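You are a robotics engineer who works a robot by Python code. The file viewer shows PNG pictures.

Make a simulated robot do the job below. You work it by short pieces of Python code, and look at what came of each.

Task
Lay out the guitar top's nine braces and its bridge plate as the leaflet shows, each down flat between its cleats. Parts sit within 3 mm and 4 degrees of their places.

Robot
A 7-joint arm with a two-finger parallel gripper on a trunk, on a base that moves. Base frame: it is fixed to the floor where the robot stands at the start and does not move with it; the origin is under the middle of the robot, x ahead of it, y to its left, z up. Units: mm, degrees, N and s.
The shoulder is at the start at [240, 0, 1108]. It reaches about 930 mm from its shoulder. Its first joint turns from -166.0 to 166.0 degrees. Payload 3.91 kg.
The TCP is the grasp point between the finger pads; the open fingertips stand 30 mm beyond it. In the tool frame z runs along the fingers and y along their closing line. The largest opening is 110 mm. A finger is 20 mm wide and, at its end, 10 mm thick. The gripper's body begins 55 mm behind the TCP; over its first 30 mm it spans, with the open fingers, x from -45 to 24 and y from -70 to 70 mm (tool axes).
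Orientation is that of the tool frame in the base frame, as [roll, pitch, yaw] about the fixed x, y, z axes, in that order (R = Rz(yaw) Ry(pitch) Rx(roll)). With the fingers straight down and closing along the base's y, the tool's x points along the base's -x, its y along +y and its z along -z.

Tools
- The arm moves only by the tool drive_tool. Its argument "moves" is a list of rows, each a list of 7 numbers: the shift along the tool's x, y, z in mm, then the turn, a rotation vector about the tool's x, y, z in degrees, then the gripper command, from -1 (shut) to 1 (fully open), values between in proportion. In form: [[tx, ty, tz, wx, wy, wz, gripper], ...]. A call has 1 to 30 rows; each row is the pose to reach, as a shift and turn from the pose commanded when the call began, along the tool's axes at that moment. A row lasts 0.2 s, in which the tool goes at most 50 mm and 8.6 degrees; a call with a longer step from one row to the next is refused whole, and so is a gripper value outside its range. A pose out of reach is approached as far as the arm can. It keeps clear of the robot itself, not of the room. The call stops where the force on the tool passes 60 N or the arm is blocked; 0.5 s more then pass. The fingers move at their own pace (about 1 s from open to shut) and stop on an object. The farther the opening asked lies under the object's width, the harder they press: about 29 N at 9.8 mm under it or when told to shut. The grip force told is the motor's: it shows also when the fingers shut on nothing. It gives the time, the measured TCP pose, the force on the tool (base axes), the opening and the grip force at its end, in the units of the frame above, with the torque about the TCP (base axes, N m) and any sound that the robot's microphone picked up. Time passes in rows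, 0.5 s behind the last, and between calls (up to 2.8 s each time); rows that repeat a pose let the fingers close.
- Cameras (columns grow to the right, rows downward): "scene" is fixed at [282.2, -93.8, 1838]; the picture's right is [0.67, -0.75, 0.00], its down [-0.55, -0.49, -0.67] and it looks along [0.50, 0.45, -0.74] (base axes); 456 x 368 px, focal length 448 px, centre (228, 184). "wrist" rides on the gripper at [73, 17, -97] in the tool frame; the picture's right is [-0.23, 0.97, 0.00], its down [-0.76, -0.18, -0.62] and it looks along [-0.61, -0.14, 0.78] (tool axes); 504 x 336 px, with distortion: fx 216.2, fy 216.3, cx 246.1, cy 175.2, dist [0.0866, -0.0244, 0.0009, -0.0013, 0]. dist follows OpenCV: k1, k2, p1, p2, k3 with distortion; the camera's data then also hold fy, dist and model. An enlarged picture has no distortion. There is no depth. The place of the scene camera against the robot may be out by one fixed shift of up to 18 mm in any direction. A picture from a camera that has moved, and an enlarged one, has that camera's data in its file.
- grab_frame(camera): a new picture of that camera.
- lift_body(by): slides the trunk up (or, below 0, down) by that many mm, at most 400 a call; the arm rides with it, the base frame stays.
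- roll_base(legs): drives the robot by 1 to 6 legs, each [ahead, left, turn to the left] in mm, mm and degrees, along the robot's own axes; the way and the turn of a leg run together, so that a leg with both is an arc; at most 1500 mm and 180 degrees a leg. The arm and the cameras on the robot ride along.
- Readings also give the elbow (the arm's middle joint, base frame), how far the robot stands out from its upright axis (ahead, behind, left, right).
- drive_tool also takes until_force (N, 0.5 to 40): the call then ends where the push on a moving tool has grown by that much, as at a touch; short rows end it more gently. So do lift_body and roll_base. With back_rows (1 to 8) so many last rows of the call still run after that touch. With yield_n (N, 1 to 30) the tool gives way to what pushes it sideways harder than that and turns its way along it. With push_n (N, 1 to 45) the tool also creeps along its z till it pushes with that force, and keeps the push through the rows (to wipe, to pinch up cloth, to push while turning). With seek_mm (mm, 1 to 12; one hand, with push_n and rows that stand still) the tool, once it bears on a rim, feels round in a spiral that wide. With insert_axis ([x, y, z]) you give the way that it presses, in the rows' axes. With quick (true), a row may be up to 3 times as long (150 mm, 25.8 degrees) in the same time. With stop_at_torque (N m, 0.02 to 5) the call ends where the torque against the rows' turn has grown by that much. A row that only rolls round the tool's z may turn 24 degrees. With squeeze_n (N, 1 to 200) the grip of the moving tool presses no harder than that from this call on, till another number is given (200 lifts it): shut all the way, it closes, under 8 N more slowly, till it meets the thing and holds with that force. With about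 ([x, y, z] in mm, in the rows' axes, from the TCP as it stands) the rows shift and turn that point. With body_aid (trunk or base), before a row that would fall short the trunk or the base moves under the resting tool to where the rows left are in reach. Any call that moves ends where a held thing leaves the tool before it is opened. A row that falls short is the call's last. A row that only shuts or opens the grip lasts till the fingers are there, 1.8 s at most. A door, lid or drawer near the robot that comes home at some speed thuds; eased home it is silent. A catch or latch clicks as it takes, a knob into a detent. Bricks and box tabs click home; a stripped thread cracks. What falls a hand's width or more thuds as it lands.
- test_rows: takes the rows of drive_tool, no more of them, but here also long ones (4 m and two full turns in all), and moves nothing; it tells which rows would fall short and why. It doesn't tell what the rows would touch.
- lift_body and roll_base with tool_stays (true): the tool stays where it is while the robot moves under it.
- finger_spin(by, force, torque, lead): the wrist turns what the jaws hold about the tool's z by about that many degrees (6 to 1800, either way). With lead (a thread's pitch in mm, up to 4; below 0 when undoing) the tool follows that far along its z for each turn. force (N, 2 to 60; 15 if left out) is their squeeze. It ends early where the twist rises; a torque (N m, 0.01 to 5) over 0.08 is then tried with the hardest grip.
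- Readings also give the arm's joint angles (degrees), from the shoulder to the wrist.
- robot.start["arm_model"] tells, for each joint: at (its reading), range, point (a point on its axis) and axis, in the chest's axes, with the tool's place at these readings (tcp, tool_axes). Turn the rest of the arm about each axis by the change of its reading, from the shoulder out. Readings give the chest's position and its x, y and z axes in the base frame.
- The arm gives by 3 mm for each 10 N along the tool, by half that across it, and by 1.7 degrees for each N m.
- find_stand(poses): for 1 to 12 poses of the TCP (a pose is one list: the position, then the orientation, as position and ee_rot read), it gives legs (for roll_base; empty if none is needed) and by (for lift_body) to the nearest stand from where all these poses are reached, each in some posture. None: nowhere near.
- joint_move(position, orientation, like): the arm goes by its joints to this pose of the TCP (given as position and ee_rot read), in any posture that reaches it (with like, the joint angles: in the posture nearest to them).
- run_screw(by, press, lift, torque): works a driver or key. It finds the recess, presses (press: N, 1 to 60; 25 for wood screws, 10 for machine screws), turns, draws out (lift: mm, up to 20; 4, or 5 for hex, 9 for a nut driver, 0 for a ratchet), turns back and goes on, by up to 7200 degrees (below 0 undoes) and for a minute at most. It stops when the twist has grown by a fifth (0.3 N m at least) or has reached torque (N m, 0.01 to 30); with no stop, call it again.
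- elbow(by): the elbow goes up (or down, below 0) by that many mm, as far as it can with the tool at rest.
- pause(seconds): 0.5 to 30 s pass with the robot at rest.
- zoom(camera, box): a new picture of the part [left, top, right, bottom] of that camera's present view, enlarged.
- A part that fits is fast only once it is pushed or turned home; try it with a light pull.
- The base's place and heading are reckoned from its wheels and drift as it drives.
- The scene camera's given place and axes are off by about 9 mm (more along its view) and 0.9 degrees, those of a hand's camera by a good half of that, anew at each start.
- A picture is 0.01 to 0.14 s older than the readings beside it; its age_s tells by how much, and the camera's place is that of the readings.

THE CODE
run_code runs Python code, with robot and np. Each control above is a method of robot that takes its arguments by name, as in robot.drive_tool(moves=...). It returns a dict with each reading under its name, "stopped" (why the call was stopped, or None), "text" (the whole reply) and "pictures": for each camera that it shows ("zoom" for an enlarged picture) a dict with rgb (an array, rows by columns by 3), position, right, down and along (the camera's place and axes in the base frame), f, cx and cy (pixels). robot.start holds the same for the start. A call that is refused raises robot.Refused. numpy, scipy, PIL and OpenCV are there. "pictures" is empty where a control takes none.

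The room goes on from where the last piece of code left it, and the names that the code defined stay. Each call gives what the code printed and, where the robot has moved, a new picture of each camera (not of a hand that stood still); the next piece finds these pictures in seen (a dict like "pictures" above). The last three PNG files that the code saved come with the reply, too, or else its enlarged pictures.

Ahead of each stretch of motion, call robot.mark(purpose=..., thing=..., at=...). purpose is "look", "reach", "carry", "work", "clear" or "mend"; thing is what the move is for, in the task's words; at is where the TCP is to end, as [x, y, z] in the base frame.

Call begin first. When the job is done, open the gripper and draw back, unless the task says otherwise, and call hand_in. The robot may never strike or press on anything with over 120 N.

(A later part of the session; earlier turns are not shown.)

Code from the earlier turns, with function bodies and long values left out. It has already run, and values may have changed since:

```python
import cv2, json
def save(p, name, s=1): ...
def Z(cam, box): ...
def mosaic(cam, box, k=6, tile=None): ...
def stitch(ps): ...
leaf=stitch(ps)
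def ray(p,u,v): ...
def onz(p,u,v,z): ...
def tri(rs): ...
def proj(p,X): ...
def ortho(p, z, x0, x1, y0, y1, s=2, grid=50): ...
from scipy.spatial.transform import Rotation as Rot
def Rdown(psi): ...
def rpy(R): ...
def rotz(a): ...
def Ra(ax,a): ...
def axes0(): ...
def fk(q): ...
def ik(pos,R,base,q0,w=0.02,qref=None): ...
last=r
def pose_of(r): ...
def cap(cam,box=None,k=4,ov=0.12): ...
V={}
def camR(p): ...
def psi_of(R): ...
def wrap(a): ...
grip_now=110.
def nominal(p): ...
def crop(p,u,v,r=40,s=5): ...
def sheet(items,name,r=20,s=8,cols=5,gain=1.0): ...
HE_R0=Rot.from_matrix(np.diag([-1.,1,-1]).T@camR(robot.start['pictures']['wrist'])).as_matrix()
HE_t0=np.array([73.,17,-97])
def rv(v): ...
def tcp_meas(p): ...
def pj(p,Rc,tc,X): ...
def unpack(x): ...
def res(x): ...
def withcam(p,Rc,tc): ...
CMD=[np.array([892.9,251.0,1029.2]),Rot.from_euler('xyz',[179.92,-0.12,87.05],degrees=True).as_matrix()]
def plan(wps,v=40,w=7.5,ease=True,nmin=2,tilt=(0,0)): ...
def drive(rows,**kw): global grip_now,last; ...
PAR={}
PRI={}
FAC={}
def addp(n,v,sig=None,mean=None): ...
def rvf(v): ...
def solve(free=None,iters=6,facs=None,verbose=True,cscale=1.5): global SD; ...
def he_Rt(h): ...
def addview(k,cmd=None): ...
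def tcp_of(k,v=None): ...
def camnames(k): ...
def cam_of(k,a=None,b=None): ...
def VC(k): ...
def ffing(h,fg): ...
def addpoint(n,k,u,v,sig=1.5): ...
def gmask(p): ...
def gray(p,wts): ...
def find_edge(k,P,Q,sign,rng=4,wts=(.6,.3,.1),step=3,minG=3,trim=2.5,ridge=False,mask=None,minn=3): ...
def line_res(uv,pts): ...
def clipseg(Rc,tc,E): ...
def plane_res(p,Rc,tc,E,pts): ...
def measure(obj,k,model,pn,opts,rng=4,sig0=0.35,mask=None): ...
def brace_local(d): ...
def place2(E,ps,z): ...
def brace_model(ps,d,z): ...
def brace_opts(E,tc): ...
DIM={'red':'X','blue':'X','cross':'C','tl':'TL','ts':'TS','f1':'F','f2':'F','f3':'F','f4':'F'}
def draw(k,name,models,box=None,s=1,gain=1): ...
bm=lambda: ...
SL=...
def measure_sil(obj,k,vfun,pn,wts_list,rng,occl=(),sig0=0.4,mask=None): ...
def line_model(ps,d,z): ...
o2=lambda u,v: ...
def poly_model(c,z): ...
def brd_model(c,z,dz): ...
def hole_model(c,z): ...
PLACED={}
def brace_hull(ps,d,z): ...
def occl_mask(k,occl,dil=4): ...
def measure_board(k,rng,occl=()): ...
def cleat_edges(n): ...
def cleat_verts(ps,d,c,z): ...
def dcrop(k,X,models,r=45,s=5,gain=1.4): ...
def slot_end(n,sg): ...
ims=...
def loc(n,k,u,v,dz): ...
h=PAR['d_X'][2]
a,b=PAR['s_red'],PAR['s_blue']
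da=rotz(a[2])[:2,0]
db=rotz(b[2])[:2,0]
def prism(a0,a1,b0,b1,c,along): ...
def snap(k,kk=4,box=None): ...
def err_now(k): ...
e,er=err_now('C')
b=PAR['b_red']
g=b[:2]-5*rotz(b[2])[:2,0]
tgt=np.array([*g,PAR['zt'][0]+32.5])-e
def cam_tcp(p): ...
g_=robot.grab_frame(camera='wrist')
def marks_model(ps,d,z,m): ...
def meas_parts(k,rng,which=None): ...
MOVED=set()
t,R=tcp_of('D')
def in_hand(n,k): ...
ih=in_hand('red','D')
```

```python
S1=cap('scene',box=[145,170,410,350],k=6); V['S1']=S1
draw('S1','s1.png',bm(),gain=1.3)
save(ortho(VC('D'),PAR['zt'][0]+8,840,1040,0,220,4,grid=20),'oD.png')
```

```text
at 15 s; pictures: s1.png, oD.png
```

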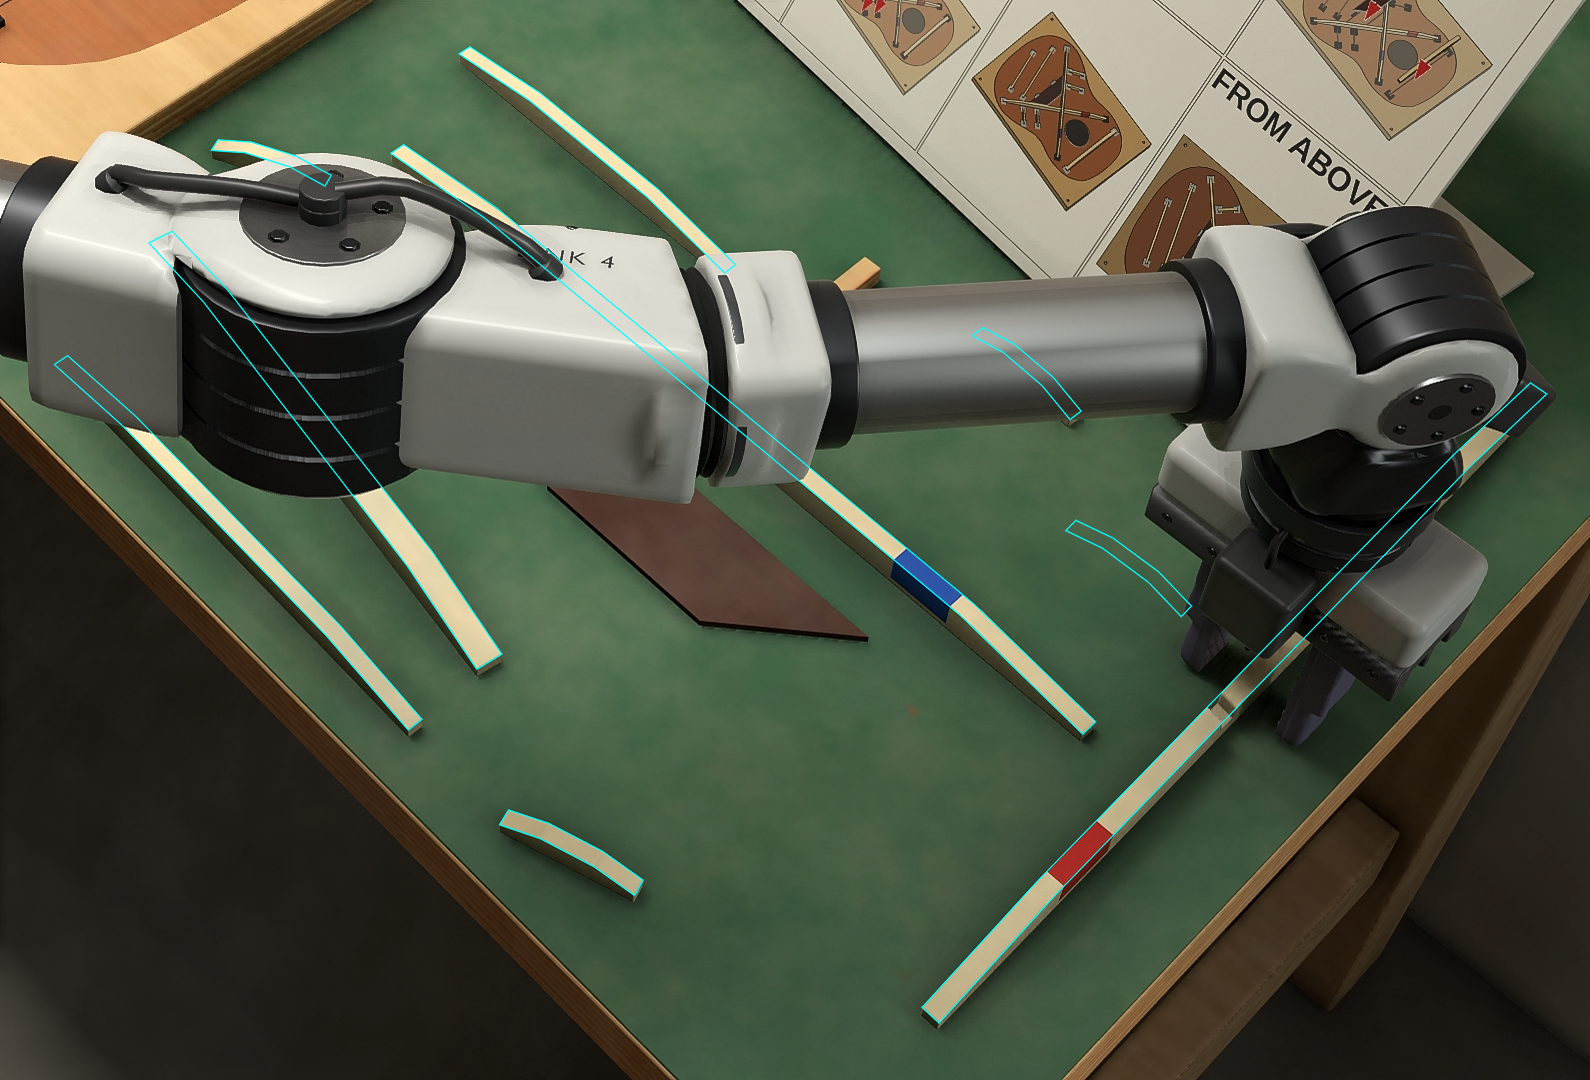

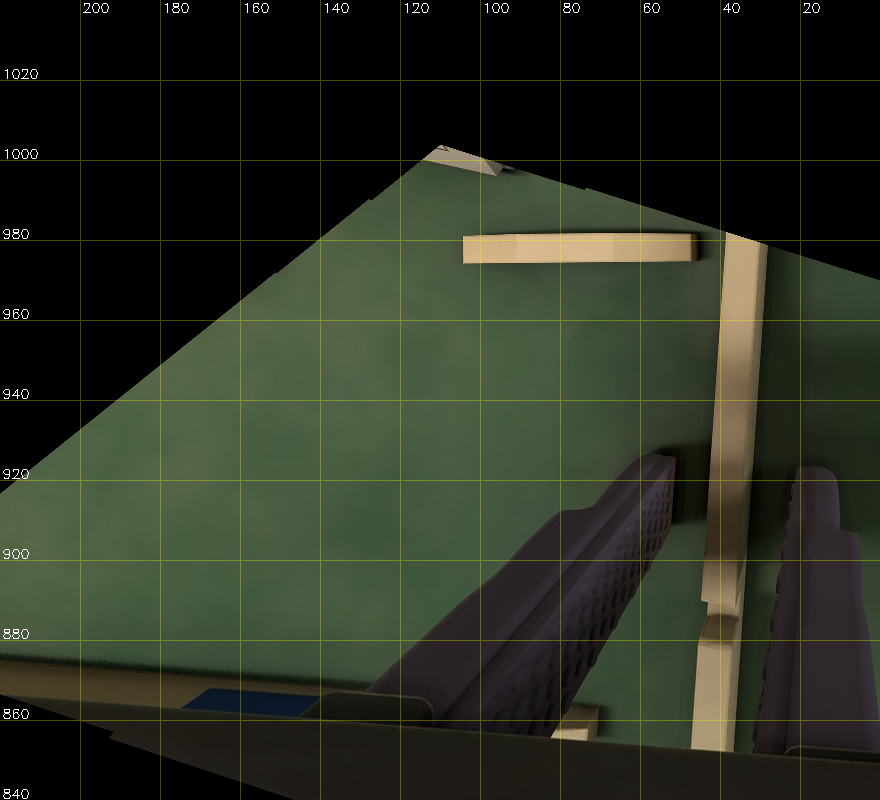

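```python
def solve(free=None,iters=6,facs=None,verbose=True,cscale=1.5):
    facs=list(FAC) if facs is None else facs
    used=set(n for k in facs for n in FAC[k][1])
    free=[n for n in (PAR if free is None else free) if n in used]
    off={};N=0
    for n in free: off[n]=N; N+=len(PAR[n])
    fl=[FAC[k] for k in facs if any(n in off for n in FAC[k][1])]
    for it in range(iters):
        H=np.eye(N)*1e-7; g=np.zeros(N); cost=0; nres=0
        for fn,ns in fl:
            args=[PAR[n] for n in ns]; r=fn(*args); J=[];idx=[]; nres+=len(r)
            for n in dict.fromkeys(ns):
                if n not in off: continue
                for j in range(len(PAR[n])):
                    q=PAR[n].copy(); q[j]+=1e-4
                    J.append((fn(*[q if m==n else a for m,a in zip(ns,args)])-r)/1e-4); idx.append(off[n]+j)
            J=np.array(J).T; w=1/(1+(r/cscale)**2); cost+=np.log1p((r/cscale)**2).sum()*cscale**2
            if it<2 and iters>4: w=1/np.sqrt(1+(r/cscale)**2)
            idx=np.array(idx); H[np.ix_(idx,idx)]+=J.T@(J*w[:,None]); g[idx]+=J.T@(w*r)
        for n in free:
            if n in PRI:
                m,s=PRI[n]; sl=np.arange(off[n],off[n]+len(m)); H[sl,sl]+=1/s**2; g[sl]+=(PAR[n]-m)/s**2
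        dx=-np.linalg.solve(H,g)
        for n in free: PAR[n]=PAR[n]+dx[off[n]:off[n]+len(PAR[n])]
        if np.abs(dx).max()<5e-3 and it>=2: break
    global SD,COV,OFF
    COV=np.linalg.inv(H); OFF=off; C=np.sqrt(np.diag(COV)); SD={n:C[off[n]:off[n]+len(PAR[n])] for n in free}
    if verbose: print('solve it',it,'cost %.1f'%cost,'nres',nres,'step %.3f'%np.abs(dx).max())
# the shifted finger brace gets a pose of its own
DIM['f2n']='F'; addp('b_f2n',[978,75.5,90.5],[20,20,10]); MOVED.add('f2'); FAC.pop(('f2','D'),None)
for rng in (10,4,3):
    meas_parts('D',rng,['f2n']); solve(free=['b_f2n'],iters=5,verbose=False)
meas_parts('D',3); solve(iters=4)
print(PAR['b_f2n'],PAR['zt'],PAR['he']); ih=in_hand('red','D'); print(ih[0],rpy(ih[1]))
lc=VC('parts'); lf=dict(leaf); lf.update({k:lc[k] for k in('position','right','down','along')})
LBL=onz(lf,21,567,PAR['zt'][0]+2); LBR=onz(lf,620,1131,PAR['zt'][0]+2); e_=(LBR-LBL)/np.linalg.norm(LBR-LBL); LT=[]
for uv,B in (((308,31),LBL),((1049,547),LBR)):
    o,d=ray(lf,*uv); LT.append(o+d*((B-o)@e_)/(d@e_))
print(LBL,LBR,LT)
a_,b_=np.meshgrid(np.linspace(0,1,90),np.linspace(0,1,65)); a_=a_.ravel()[:,None]; b_=b_.ravel()[:,None]
LEAF=(LBL*(1-a_)+LBR*a_)*(1-b_)+(LT[0]*(1-a_)+LT[1]*a_)*b_
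def rows_world(rows):
    return [(CMD[0]+CMD[1]@np.array(r[:3]),CMD[1]@rv(np.array(r[3:6]))) for r in rows]
def boxdist(P,lo_,hi_): return np.linalg.norm(np.maximum(0,np.maximum(lo_-P,P-hi_)),axis=1).min()
def clearance(rows,half=0,hw=6):
    out=[]
    for t,R in rows_world(rows):
        P=(LEAF-t)@R
        out.append([boxdist(P,np.array([-half,-hw,15]),np.array([half,hw,34])) if half else 999,boxdist(P,np.array([-45,-70,-125]),np.array([30,70,-55])),boxdist(P,np.array([0,-35,-150]),np.array([105,70,-75])),boxdist(P,np.array([-12,-32,-55]),np.array([12,32,30]))])
    return np.array(out).min(0)
r=drive([[0,0,0,0,0,0,-1]])
s_=PAR['s_red']; hov=s_[:2]-ih[0][0]*rotz(s_[2])[:2,0]; print(hov)
x,y,z=CMD[0]
wp=[(x-3,y+1,z+35,-4,0),(820,100,970,5,0),(835,400,990,65,0),(905,780,975,126,0),(*hov,PAR['zb'][0]+33.2+28,s_[2],0)]
rows=plan(wp,v=44); print(len(rows),clearance(rows,212),robot.test_rows(moves=rows)['text'])
```

```text
solve it 2 cost 96.5 nres 1009 step 0.002
[978.06  75.54  90.51] [860.71] [-9.2   2.76  2.35  0.27  0.12  0.29]
[ 6.05 -0.19 33.25] [-179.69    0.01   -0.32]
[1089.08  508.94  862.71] [998.88  97.35 862.71] [array([1235.72,  476.8 , 1123.56]), array([1144.28,   65.49, 1124.04])]
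rows 1 t 15.6 pos [912.   38.6 894. ] psi -4.20 | read-cmd [-2.16  0.73  2.46] [-0.31 -0.08 -0.1 ]
   F [0.7, -0.6, -0.8] T [-0.03, 0.0, 0.0] w 7.0 gf 28.8 q [71.4, 93.2, -103.4, 33.6, -77.3, 85.0, -34.9] chest [410.2, 624.3, 1108.0] stopped None
   ['mean force: [0.1, 0.06, 0.12]', "joints allow a turn about the tool's z of: [210.0, -130.0]"]
[919.67 849.13]
25 [ 0.   90.43 41.41 76.79] every row is in reach
at 16 s; pictures: scene, wrist
```

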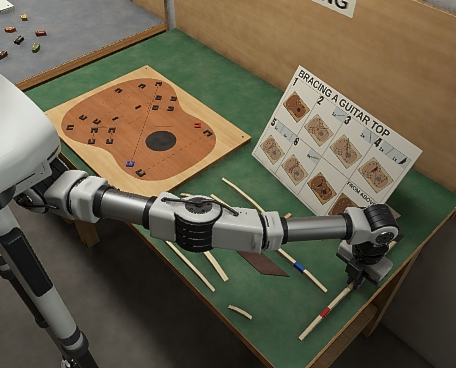

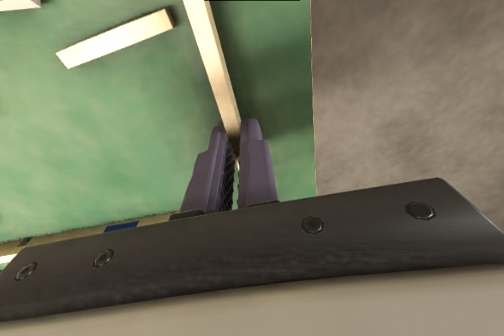

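```python
def dense(rows,n=4):
    R=np.array([[0]*6+[rows[0][6]]]+rows); t=np.linspace(0,len(R)-1,n*(len(R)-1)+1)
    return [list(r) for r in np.stack([np.interp(t,np.arange(len(R)),R[:,i]) for i in range(7)],1)]
for wp in ([(x-4,y,z+35,-4,0),(800,55,970,-2,0),(765,170,990,22,0),(810,420,995,72,0),(900,770,975,127,0)],[(x-4,y,z+35,-4,0),(810,50,970,-3,0),(775,150,995,22,0),(820,420,1000,76,0),(900,770,975,128,0)]):
    wp=wp+[(*hov,PAR['zb'][0]+33.2+28,s_[2],0)]
    rows=plan(wp,v=44); print(len(rows),clearance(dense(rows),212),robot.test_rows(moves=rows)['text'])
    print([round(clearance([r_],212)[0]) for r_ in rows])
```

```text
26 [35.52 84.96 37.37 75.98] every row is in reach
[57, 55, 51, 45, 40, 58, 83, 105, 125, 145, 165, 186, 208, 233, 260, 251, 225, 200, 177, 155, 136, 122, 133, 158, 183, 192]
27 [34.6  84.96 37.37 75.98] every row is in reach
[57, 55, 52, 48, 37, 51, 73, 93, 113, 132, 153, 174, 195, 218, 245, 252, 229, 206, 184, 164, 146, 129, 119, 134, 159, 183, 192]
at 16 s; pictures: scene, wrist
```

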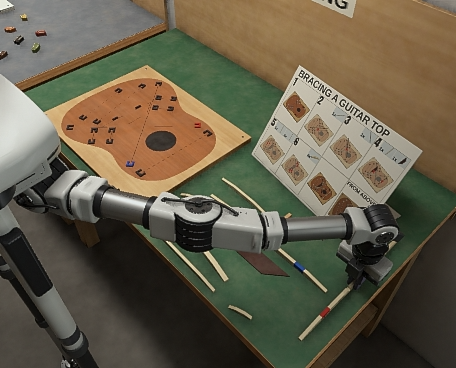

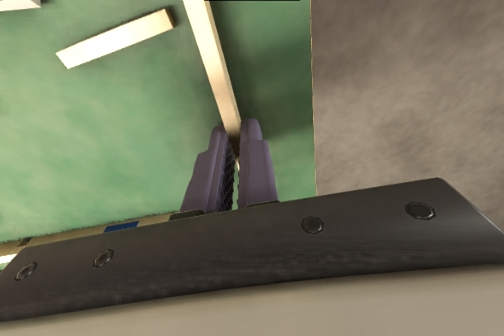

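```python
wp=[(x-4,y,z+35,-4,0),(825,48,970,-3,0),(805,180,990,22,0),(850,460,995,78,0),(905,770,972,128,0),(*hov,PAR['zb'][0]+33.2+26,s_[2],0)]
rows=plan(wp,v=44); c=clearance(dense(rows),212); print(len(rows),c); assert c.min()>30
robot.mark(purpose='carry', thing='red X brace', at=[float(hov[0]),float(hov[1]),913.0])
r=drive(rows); MOVED.add('red')
snap('E'); save(V['E'],'E.png')
V['SE']=cap('scene',box=[50,60,230,200],k=6); save(V['SE'],'SE.png')
```

```text
26 [13.86 84.96 37.37 75.98]
Traceback (most recent call last):
  File "code29", line 3, in <module>
    rows=plan(wp,v=44); c=clearance(dense(rows),212); print(len(rows),c); assert c.min()>30
                                                                                 ^^^^^^^^^^
AssertionError
at 16 s; pictures: none, as the robot has not moved
```

```python
wp=[(x-4,y,z+35,-4,0),(800,52,970,-3,0),(778,180,990,22,0),(830,450,995,76,0),(902,770,972,128,0),(*hov,PAR['zb'][0]+33.2+26,s_[2],0)]
rows=plan(wp,v=44); c=clearance(dense(rows),212); print(len(rows),c); assert c.min()>30
robot.mark(purpose='carry', thing='red X brace', at=[float(hov[0]),float(hov[1]),913.0])
r=drive(rows); MOVED.add('red')
snap('E'); save(V['E'],'E.png')
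V['SE']=cap('scene',box=[50,60,230,200],k=6); save(V['SE'],'SE.png')
```

```text
26 [36.8  84.96 37.37 75.98]
rows 26 t 21.2 pos [918.9 849.7 940. ] psi 134.50 | read-cmd [-0.77  0.57  0.81] [-0.14  0.   -0.12]
   F [-0.4, 0.2, 0.4] T [-0.02, 0.01, 0.01] w 7.0 gf 29.1 q [26.0, 103.8, -94.2, 110.7, -78.4, 81.4, -51.7] chest [411.2, 624.7, 1106.7] stopped None
   ["joints allow a turn about the tool's z of: [230.0, -120.0]"]
at 21 s; pictures: scene, wrist, E.png, SE.png
```

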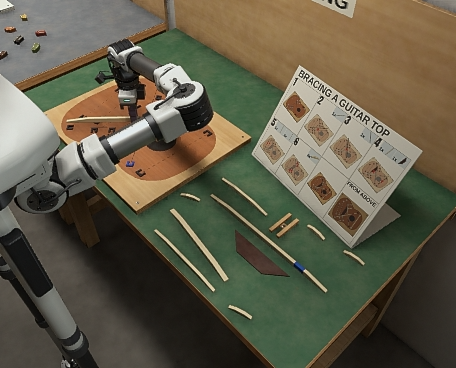

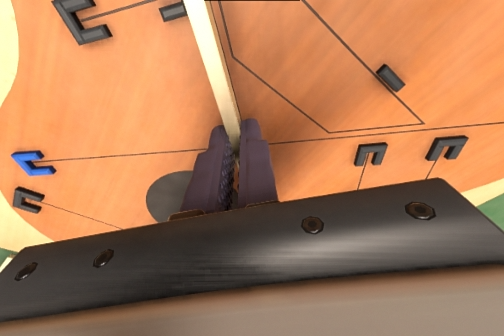

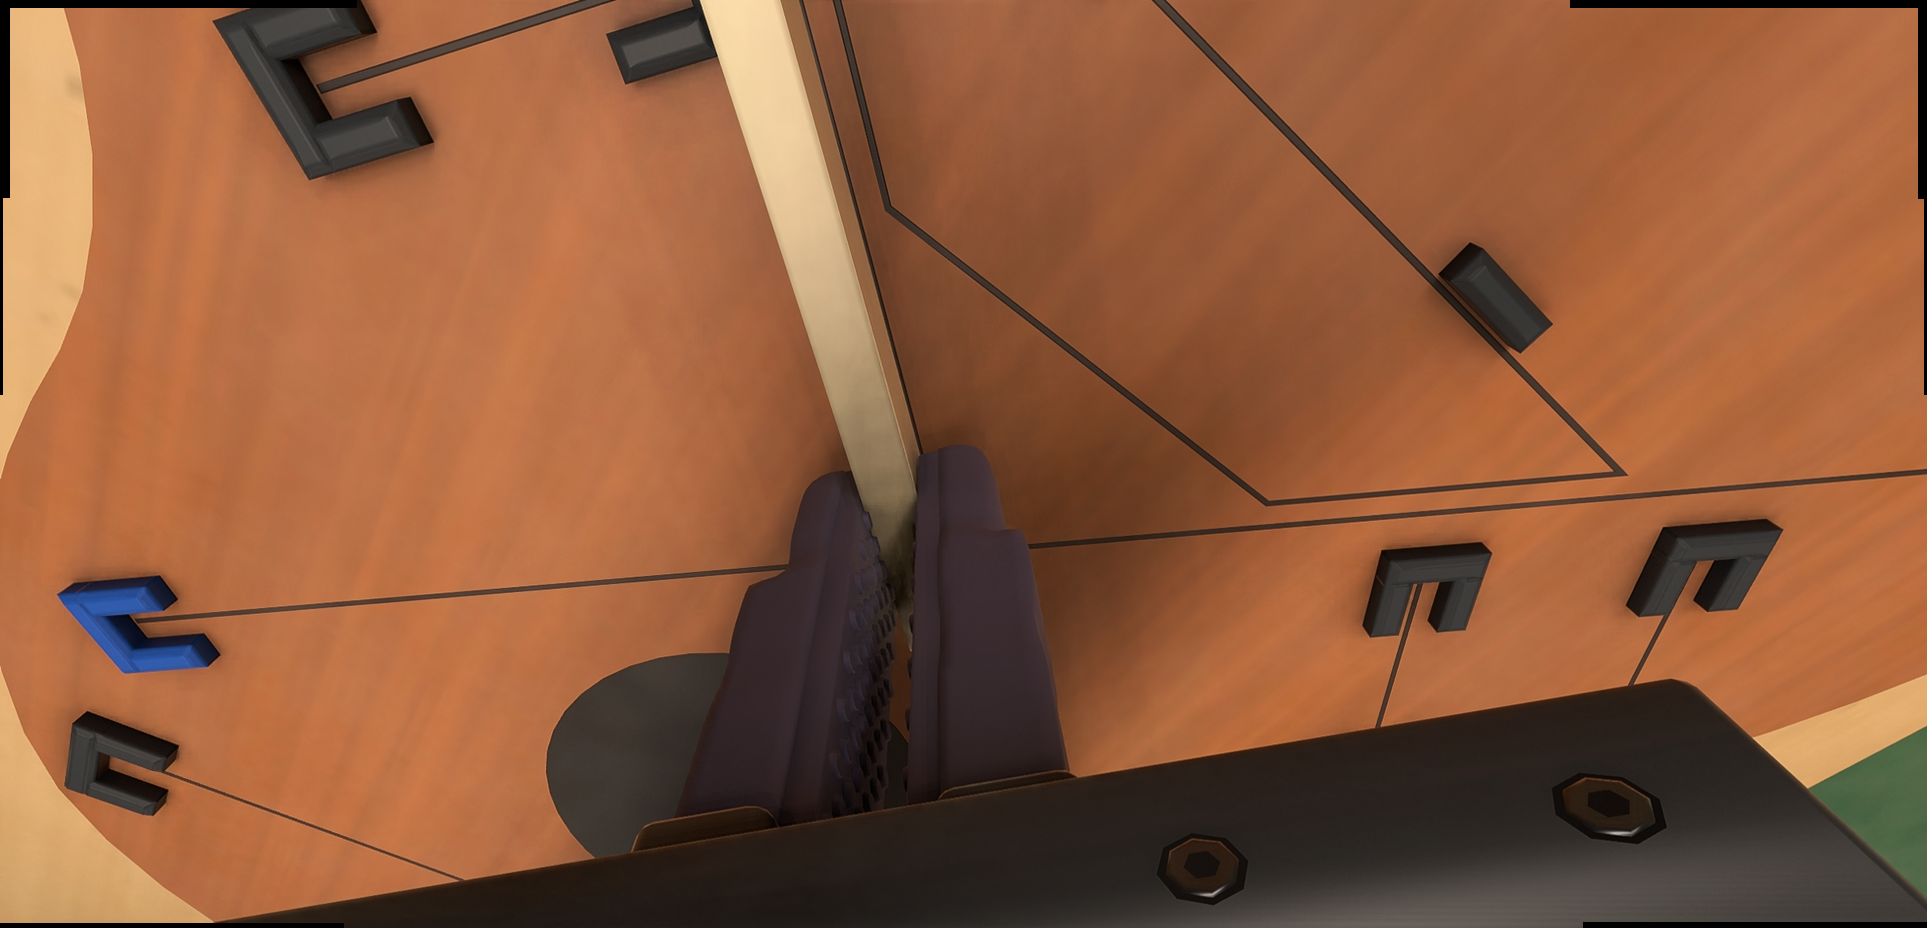

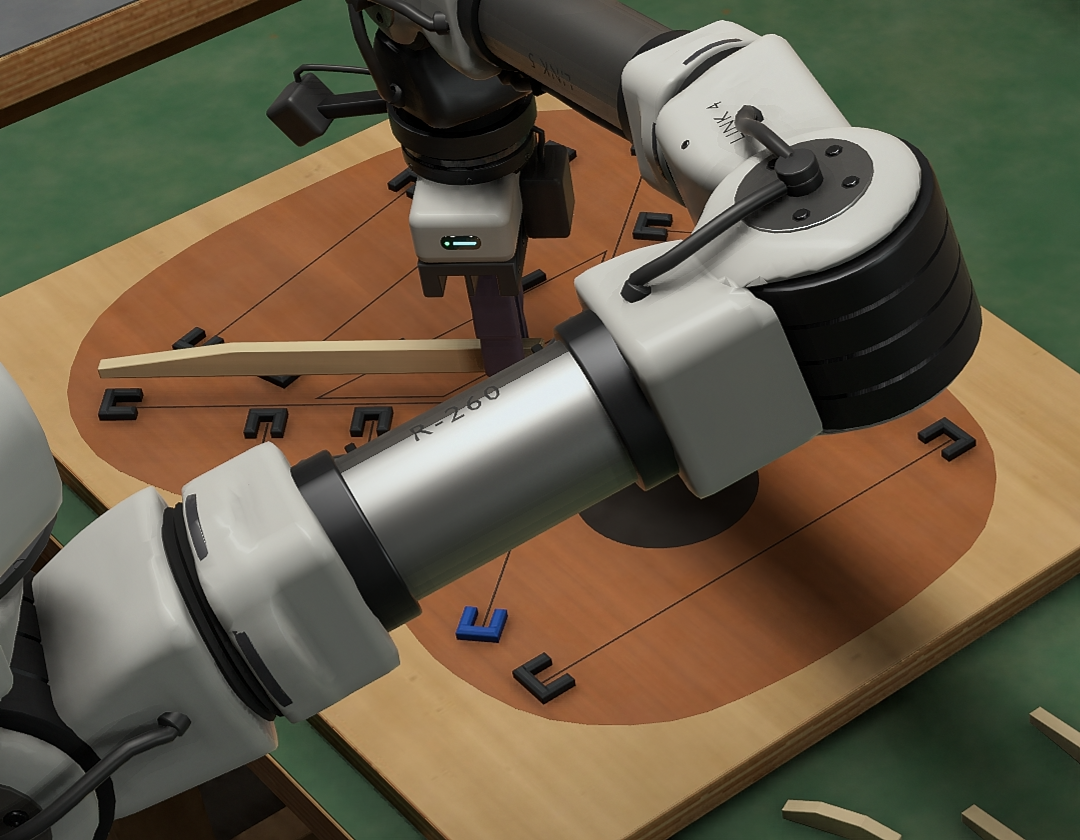

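```python
def held_R(h): return np.diag([1.,-1,-1])@rvf(h[3:])
def held_model_for(k,local):
    def m(v,h,d):
        t,R=tcp_of(k,v); return (local(d)@held_R(h).T+h[:3])@R.T+t
    return m
def hull_local(d): return brace_hull([0,0,0],d,0)
def set_held(n,k,dy=0.25):
    p,R=in_hand(n,k); 
    if R[0,0]<0: R=R@rotz(180)
    a=Rot.from_matrix(np.diag([1.,-1,-1])@R).as_rotvec(degrees=True)
    addp('h_'+n,[p[0],0,p[2],0,a[1],0],[0.35,dy,0.3,0.3,0.25,0.3])
def held_opts(E,tc):
    o=[dict(sign=1,wts=(0,.5,.5),minG=1.5) for _ in range(8)]
    for e in E[8:12]:
        d=e[1]-e[0]; out=np.array([-d[1],d[0],0]); out/=np.linalg.norm(out); v=tc-e.mean(0)
        o.append(dict(sign=1,wts=(-.5,1,.3),sig=2,minG=1.0) if (v@out)/v[2]>0.1 else None)
    return o
def held_world(n,k):
    t,R=tcp_of(k); h=PAR['h_'+n]; return t+R@h[:3], R@held_R(h)
def held_hull(n,k): return held_model_for(k,hull_local)(PAR['v_'+k],PAR['h_'+n],PAR['d_'+DIM[n]])
addp('pc',[943.4,925.9,-4.4,45,10],[5,5,2,3,2])
def pc_verts(p,c,z): return place2(np.array([prism(s_*p[3]-p[4],s_*p[3]+p[4],-c[2]/2,c[2]/2,c,True) for s_ in (1,-1)]),p,z[0])
for rng in (5,3,2.5): measure_sil('pc','top',pc_verts,['pc','cl','zb'],[(1,0,0)]*2,rng); solve(free=['pc'],verbose=False)
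print(PAR['pc'])
def placed_hulls(): return [brace_hull(PAR['s_'+n],PAR['d_'+SL[n][0]],PAR['zb'][0]) for n in PLACED if n in SL]+([plate_hull_placed()] if 'plate' in PLACED else [])
def locate(k,held=None,ks=None,full=True,rngs=(14,6,3.5)):
    for i,rng in enumerate(rngs):
        oc=placed_hulls()+([held_hull(held,k)] if held else [])
        measure_board(k,rng,oc); measure_sil('pc',k,pc_verts,['pc','cl','zb'],[(1,0,0)]*2,rng,mask=occl_mask(k,oc,int(rng)+2))
        fr=['v_'+k]
        if held:
            pn=['v_'+k,'h_'+held,'d_'+DIM[held]]; measure('held',k,held_model_for(k,brace_local),pn,held_opts,rng=min(rng,6)); fr.append('h_'+held)
            if ks and i>0: measure('held',ks,held_model_for(k,brace_local),pn,held_opts,rng=min(rng,4))
        solve(free=None if (full and i==len(rngs)-1) else fr,iters=5,verbose=(i==len(rngs)-1))
def report(n,slot,k):
    c,R=held_world(n,k); s=PAR['s_'+slot]; Rs=rotz(s[2]); L=PAR['d_'+DIM[n]][0]/2; o=np.array([s[0],s[1],PAR['zb'][0]])
    if R[:,0]@Rs[:,0]<0: Rs=Rs@rotz(180)
    print('centre (along, across, up)',Rs.T@(c-o),'rpy',rpy(Rs.T@R),'ends',Rs.T@(c+L*R[:,0]-o)-[L,0,0],Rs.T@(c-L*R[:,0]-o)+[L,0,0])
    return c-o,Rot.from_matrix(Rs@R.T).as_rotvec(degrees=True)
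set_held('red','D')
xm=np.zeros(V['SE']['rgb'].shape[:2],np.uint8); cv2.fillPoly(xm,[np.int32([[60,320],[475,320],[475,372],[440,392],[60,400]])],1); V['SE']['gm']=xm>0
_gm=gmask
def gmask(p): return p['gm'] if 'gm' in p else _gm(p)
locate('E','red','SE')
for n in ['he','sc','zt','zb','cl','v_E','h_red','s_red','s_blue','d_X','pc']: print(n,PAR[n],SD.get(n))
report('red','red','E'); print(err_now('E'))
hm=held_model_for('E',brace_local)(PAR['v_E'],PAR['h_red'],PAR['d_X'])
draw('E','dE.png',[hm]); draw('SE','dS.png',[hm],box=(80,300,560,430),s=3.5);
```

```text
[943.66 925.28  -4.47  45.01   9.85]
solve it 4 cost 137.8 nres 1239 step 0.051
he [-9.26  2.75  2.14  0.28  0.12  0.3 ] [0.23 0.17 0.37 0.06 0.06 0.05]
sc [ 13.68  -7.69 -24.29   0.19   0.11  -0.93] [0.8  0.76 0.91 0.02 0.04 0.04]
zt [860.94] [0.46]
zb [880.45] [0.5]
cl [ 0.36  0.37  5.97 12.99  4.35  1.52  1.51  5.93  0.  ] [0.02 0.06 0.02 0.05 0.04 0.2  0.17 0.05 0.02]
v_E [-0.08 -0.28 -0.63  0.04 -0.02 -0.03] [0.46 0.48 0.36 0.06 0.07 0.05]
h_red [ 6.23  0.04 33.27  0.03  0.04  0.06] [0.23 0.09 0.29 0.21 0.11 0.09]
s_red [915.49 853.73 134.61] [0.49 0.49 0.06]
s_blue [960.7  850.3   36.61] [0.49 0.49 0.05]
d_X [410.35   8.09  15.22   5.22  66.86] [0.34 0.02 0.11 0.14 1.3 ]
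pc [943.71 925.66  -4.41  45.02   9.96] [0.54 0.54 0.13 0.11 0.05]
centre (along, across, up) [ 1.01  0.92 25.03] rpy [ 0.1   0.09 -0.01] ends [ 1.01  0.9  24.71] [ 1.01  0.95 25.36]
(array([-1.21,  0.25, -0.43]), array([-0.09,  0.01, -0.08]))
at 21 s; pictures: dE.png, dS.png
```

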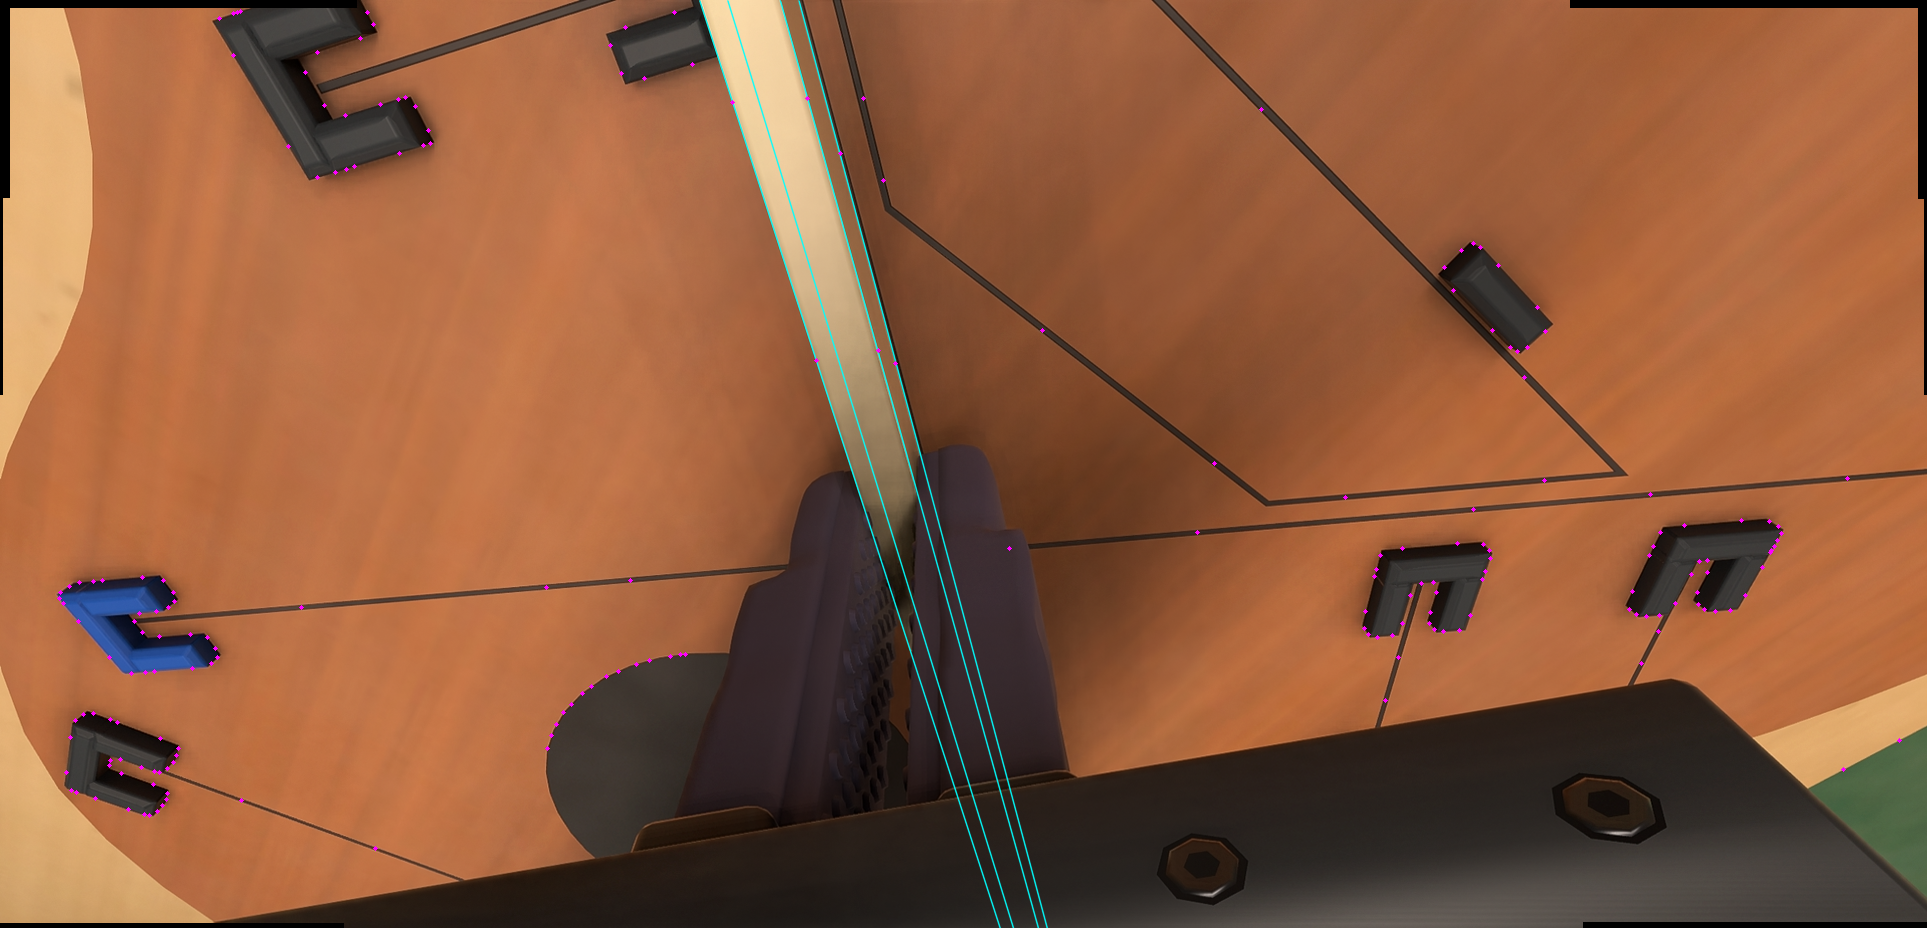

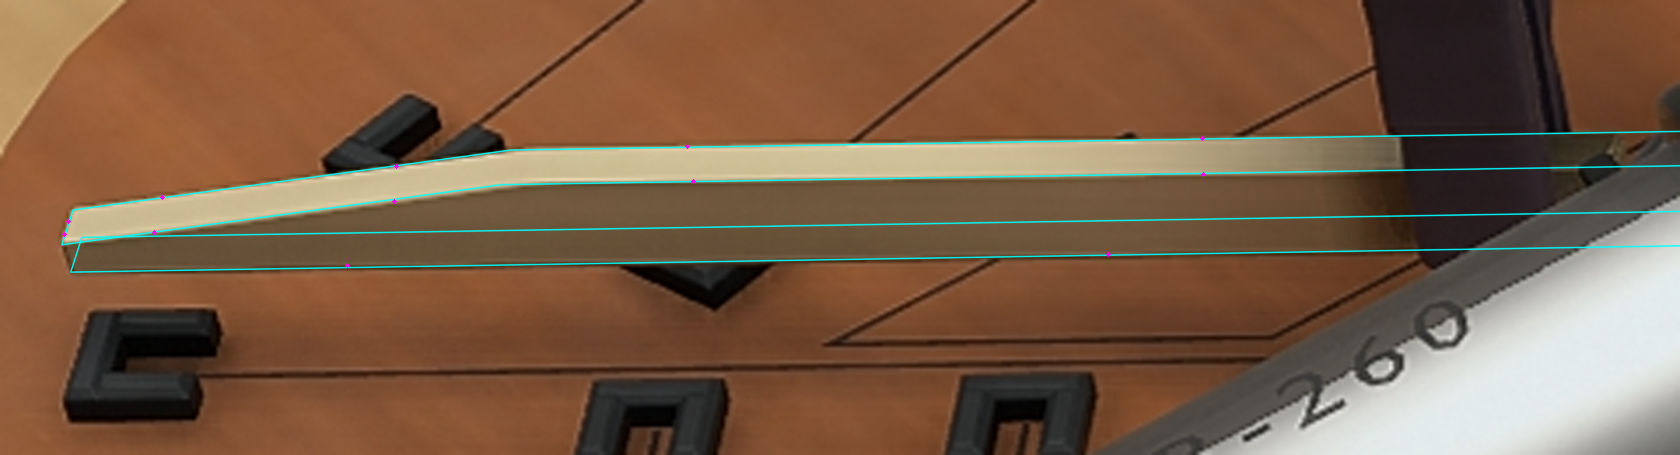

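```python
def rel_rows(dp,drot=(0,0,0),n=3,g=None,ease=True,lat_first=True):
    """world shift dp and world rotvec drot, in n rows"""
    g=grip_now/55-1 if g is None else g; R=CMD[1]; rows=[]; dp=np.array(dp,float)
    for i in range(1,n+1):
        u=i/n; uz=(1-(1-u)**1.5) if ease else u; ul=min(1,u*1.6) if lat_first else uz
        rows.append([*map(float,R.T@(dp*[ul,ul,uz])),*map(float,R.T@np.array(drot)*ul),float(g)])
    return rows
def correction(n,slot,k,height):
    d,rot=report(n,slot,k); t,R=tcp_of(k); c,_=held_world(n,k)
    return -d+[0,0,height]-(rvf(rot)@(c-t)-(c-t)), rot
dp,rot=correction('red','red','E',8.5); print(dp,rot)
r=drive(rel_rows(dp,rot,3))
snap('F'); V['SF']=cap('scene',box=[60,100,136,150],k=6)
def scene_mask(ks,k,n,polys=None):
    # scene picture: keep only places where the held part shows its own colour nearby
    p=V[ks]; im=p['rgb'].astype(float); R_,G_,B_=im[...,0],im[...,1],im[...,2]
    arm=((np.abs(R_-B_)<0.22*np.maximum(R_,B_)+4)&(np.abs(G_-B_)<0.17*np.maximum(G_,B_)+4)).astype(np.uint8)
    arm=cv2.morphologyEx(arm,cv2.MORPH_OPEN,np.ones((25,25),np.uint8)); p['gm']=(cv2.dilate(arm,np.ones((15,15),np.uint8))==0)&p['valid']
scene_mask('SF','F','red')
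locate('F','red','SF',full=False,rngs=(8,4,3)); report('red','red','F'); print(err_now('F'),PAR['h_red'])
hm=held_model_for('F',brace_local)(PAR['v_F'],PAR['h_red'],PAR['d_X'])
draw('F','dE.png',[hm],s=0.7); draw('SF','dS.png',[hm],s=3);
```

```text
centre (along, across, up) [ 1.01  0.92 25.03] rpy [ 0.1   0.09 -0.01] ends [ 1.01  0.9  24.71] [ 1.01  0.95 25.36]
[  1.36  -0.15 -16.54] [ 0.14 -0.01  0.01]
rows 3 t 22.2 pos [920.7 848.7 921.8] psi 134.50 | read-cmd [-0.34 -0.28 -0.84] [-0.35  0.08 -0.13]
   F [0.4, 0.3, -1.4] T [0.02, 0.0, -0.01] w 7.0 gf 28.5 q [25.7, 102.6, -96.0, 110.5, -80.0, 80.3, -51.7] chest [411.2, 624.7, 1106.7] stopped None
   ["joints allow a turn about the tool's z of: [230.0, -120.0]"]
solve it 3 cost 25.4 nres 222 step 0.001
centre (along, across, up) [-0.6  -0.28  8.24] rpy [ 0.21  0.07 -0.  ] ends [-0.6  -0.29  7.98] [-0.6  -0.27  8.5 ]
(array([-0.48,  0.07, -0.76]), array([-0.27,  0.11, -0.08])) [ 6.31  0.05 33.2   0.04  0.05  0.06]
at 22 s; pictures: scene, wrist, dE.png, dS.png
```

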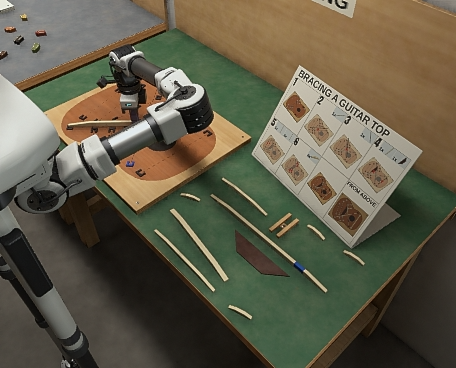

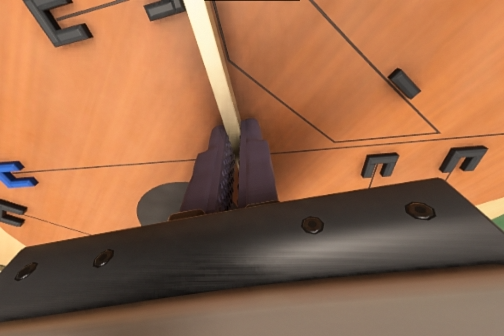

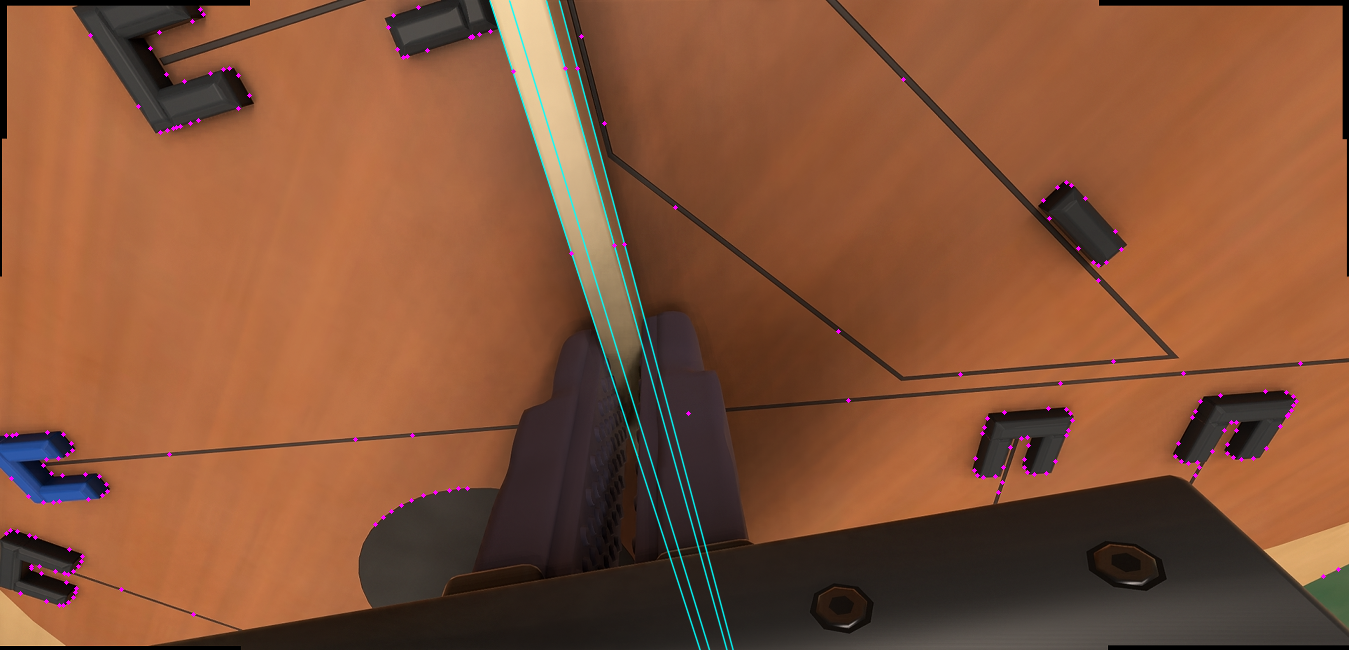

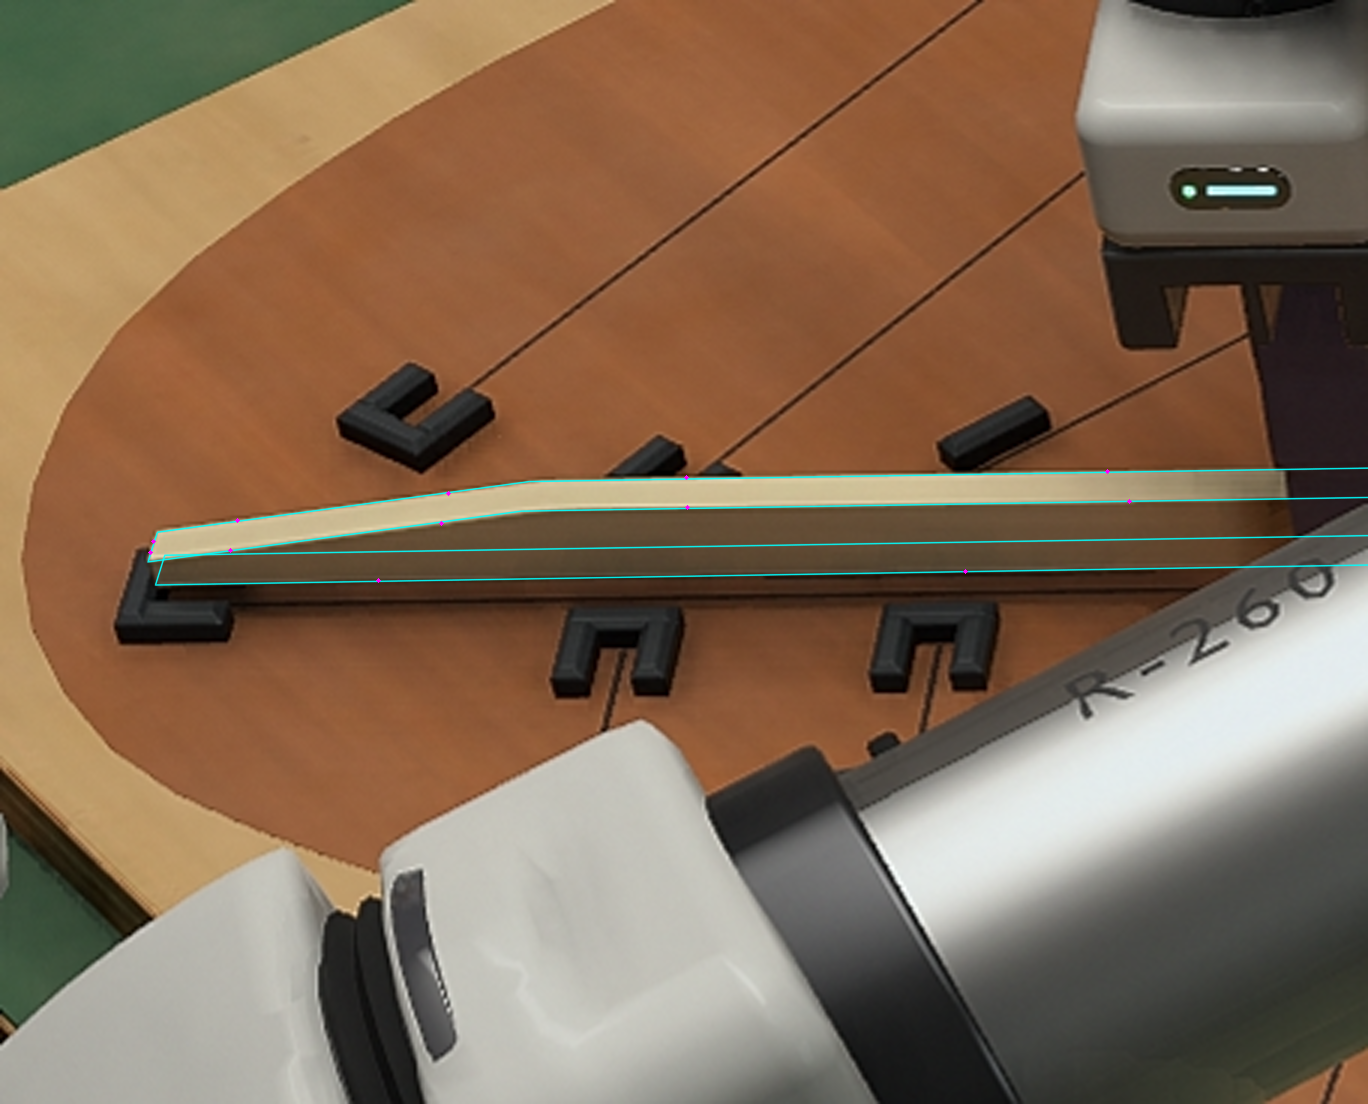

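```python
dp,rot=correction('red','red','F',-1.2); rot[:2]*=0.5
rows=rel_rows(dp,rot,4); rows+= [rows[-1]]
r=drive(rows,until_force=9)
snap('G'); V['SG']=cap('scene',box=[60,100,136,150],k=6); scene_mask('SG','G','red')
def newhold(n,tag,sig=(0.6,0.3,0.8,0.4,0.5,0.3)):
    # let the part's pose in the hand change from here on
    old=n; DIM[tag]=DIM[n]; addp('h_'+tag,PAR['h_'+n],sig)
newhold('red','red2')
locate('G','red2','SG',full=False,rngs=(8,4,3)); report('red2','red','G'); print(err_now('G'),PAR['h_red2'])
hm=held_model_for('G',brace_local)(PAR['v_G'],PAR['h_red2'],PAR['d_X'])
save(V['SG'],'dS.png',3)
```

```text
centre (along, across, up) [-0.6  -0.28  8.24] rpy [ 0.21  0.07 -0.  ] ends [-0.6  -0.29  7.98] [-0.6  -0.27  8.5 ]
rows 5 t 23.3 pos [920.  849.1 913.3] psi 134.50 | read-cmd [-0.36  0.    0.11] [-0.31  0.13 -0.13]
   F [0.5, -1.3, 5.7] T [-0.02, 0.0, -0.02] w 7.0 gf 28.5 q [25.5, 102.0, -96.7, 110.6, -80.9, 79.7, -51.5] chest [410.9, 624.6, 1106.8] stopped None
   ["joints allow a turn about the tool's z of: [230.0, -120.0]"]
solve it 3 cost 21.8 nres 186 step 0.001
centre (along, across, up) [ 0.13 -0.21  0.61] rpy [0.16 0.01 0.04] ends [ 0.13 -0.07  0.57] [ 0.13 -0.36  0.64]
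(array([-0.24,  0.3 ,  1.07]), array([-0.25,  0.17, -0.05])) [ 6.43  0.   33.22  0.07  0.08  0.07]
at 23 s; pictures: scene, wrist, dS.png
```

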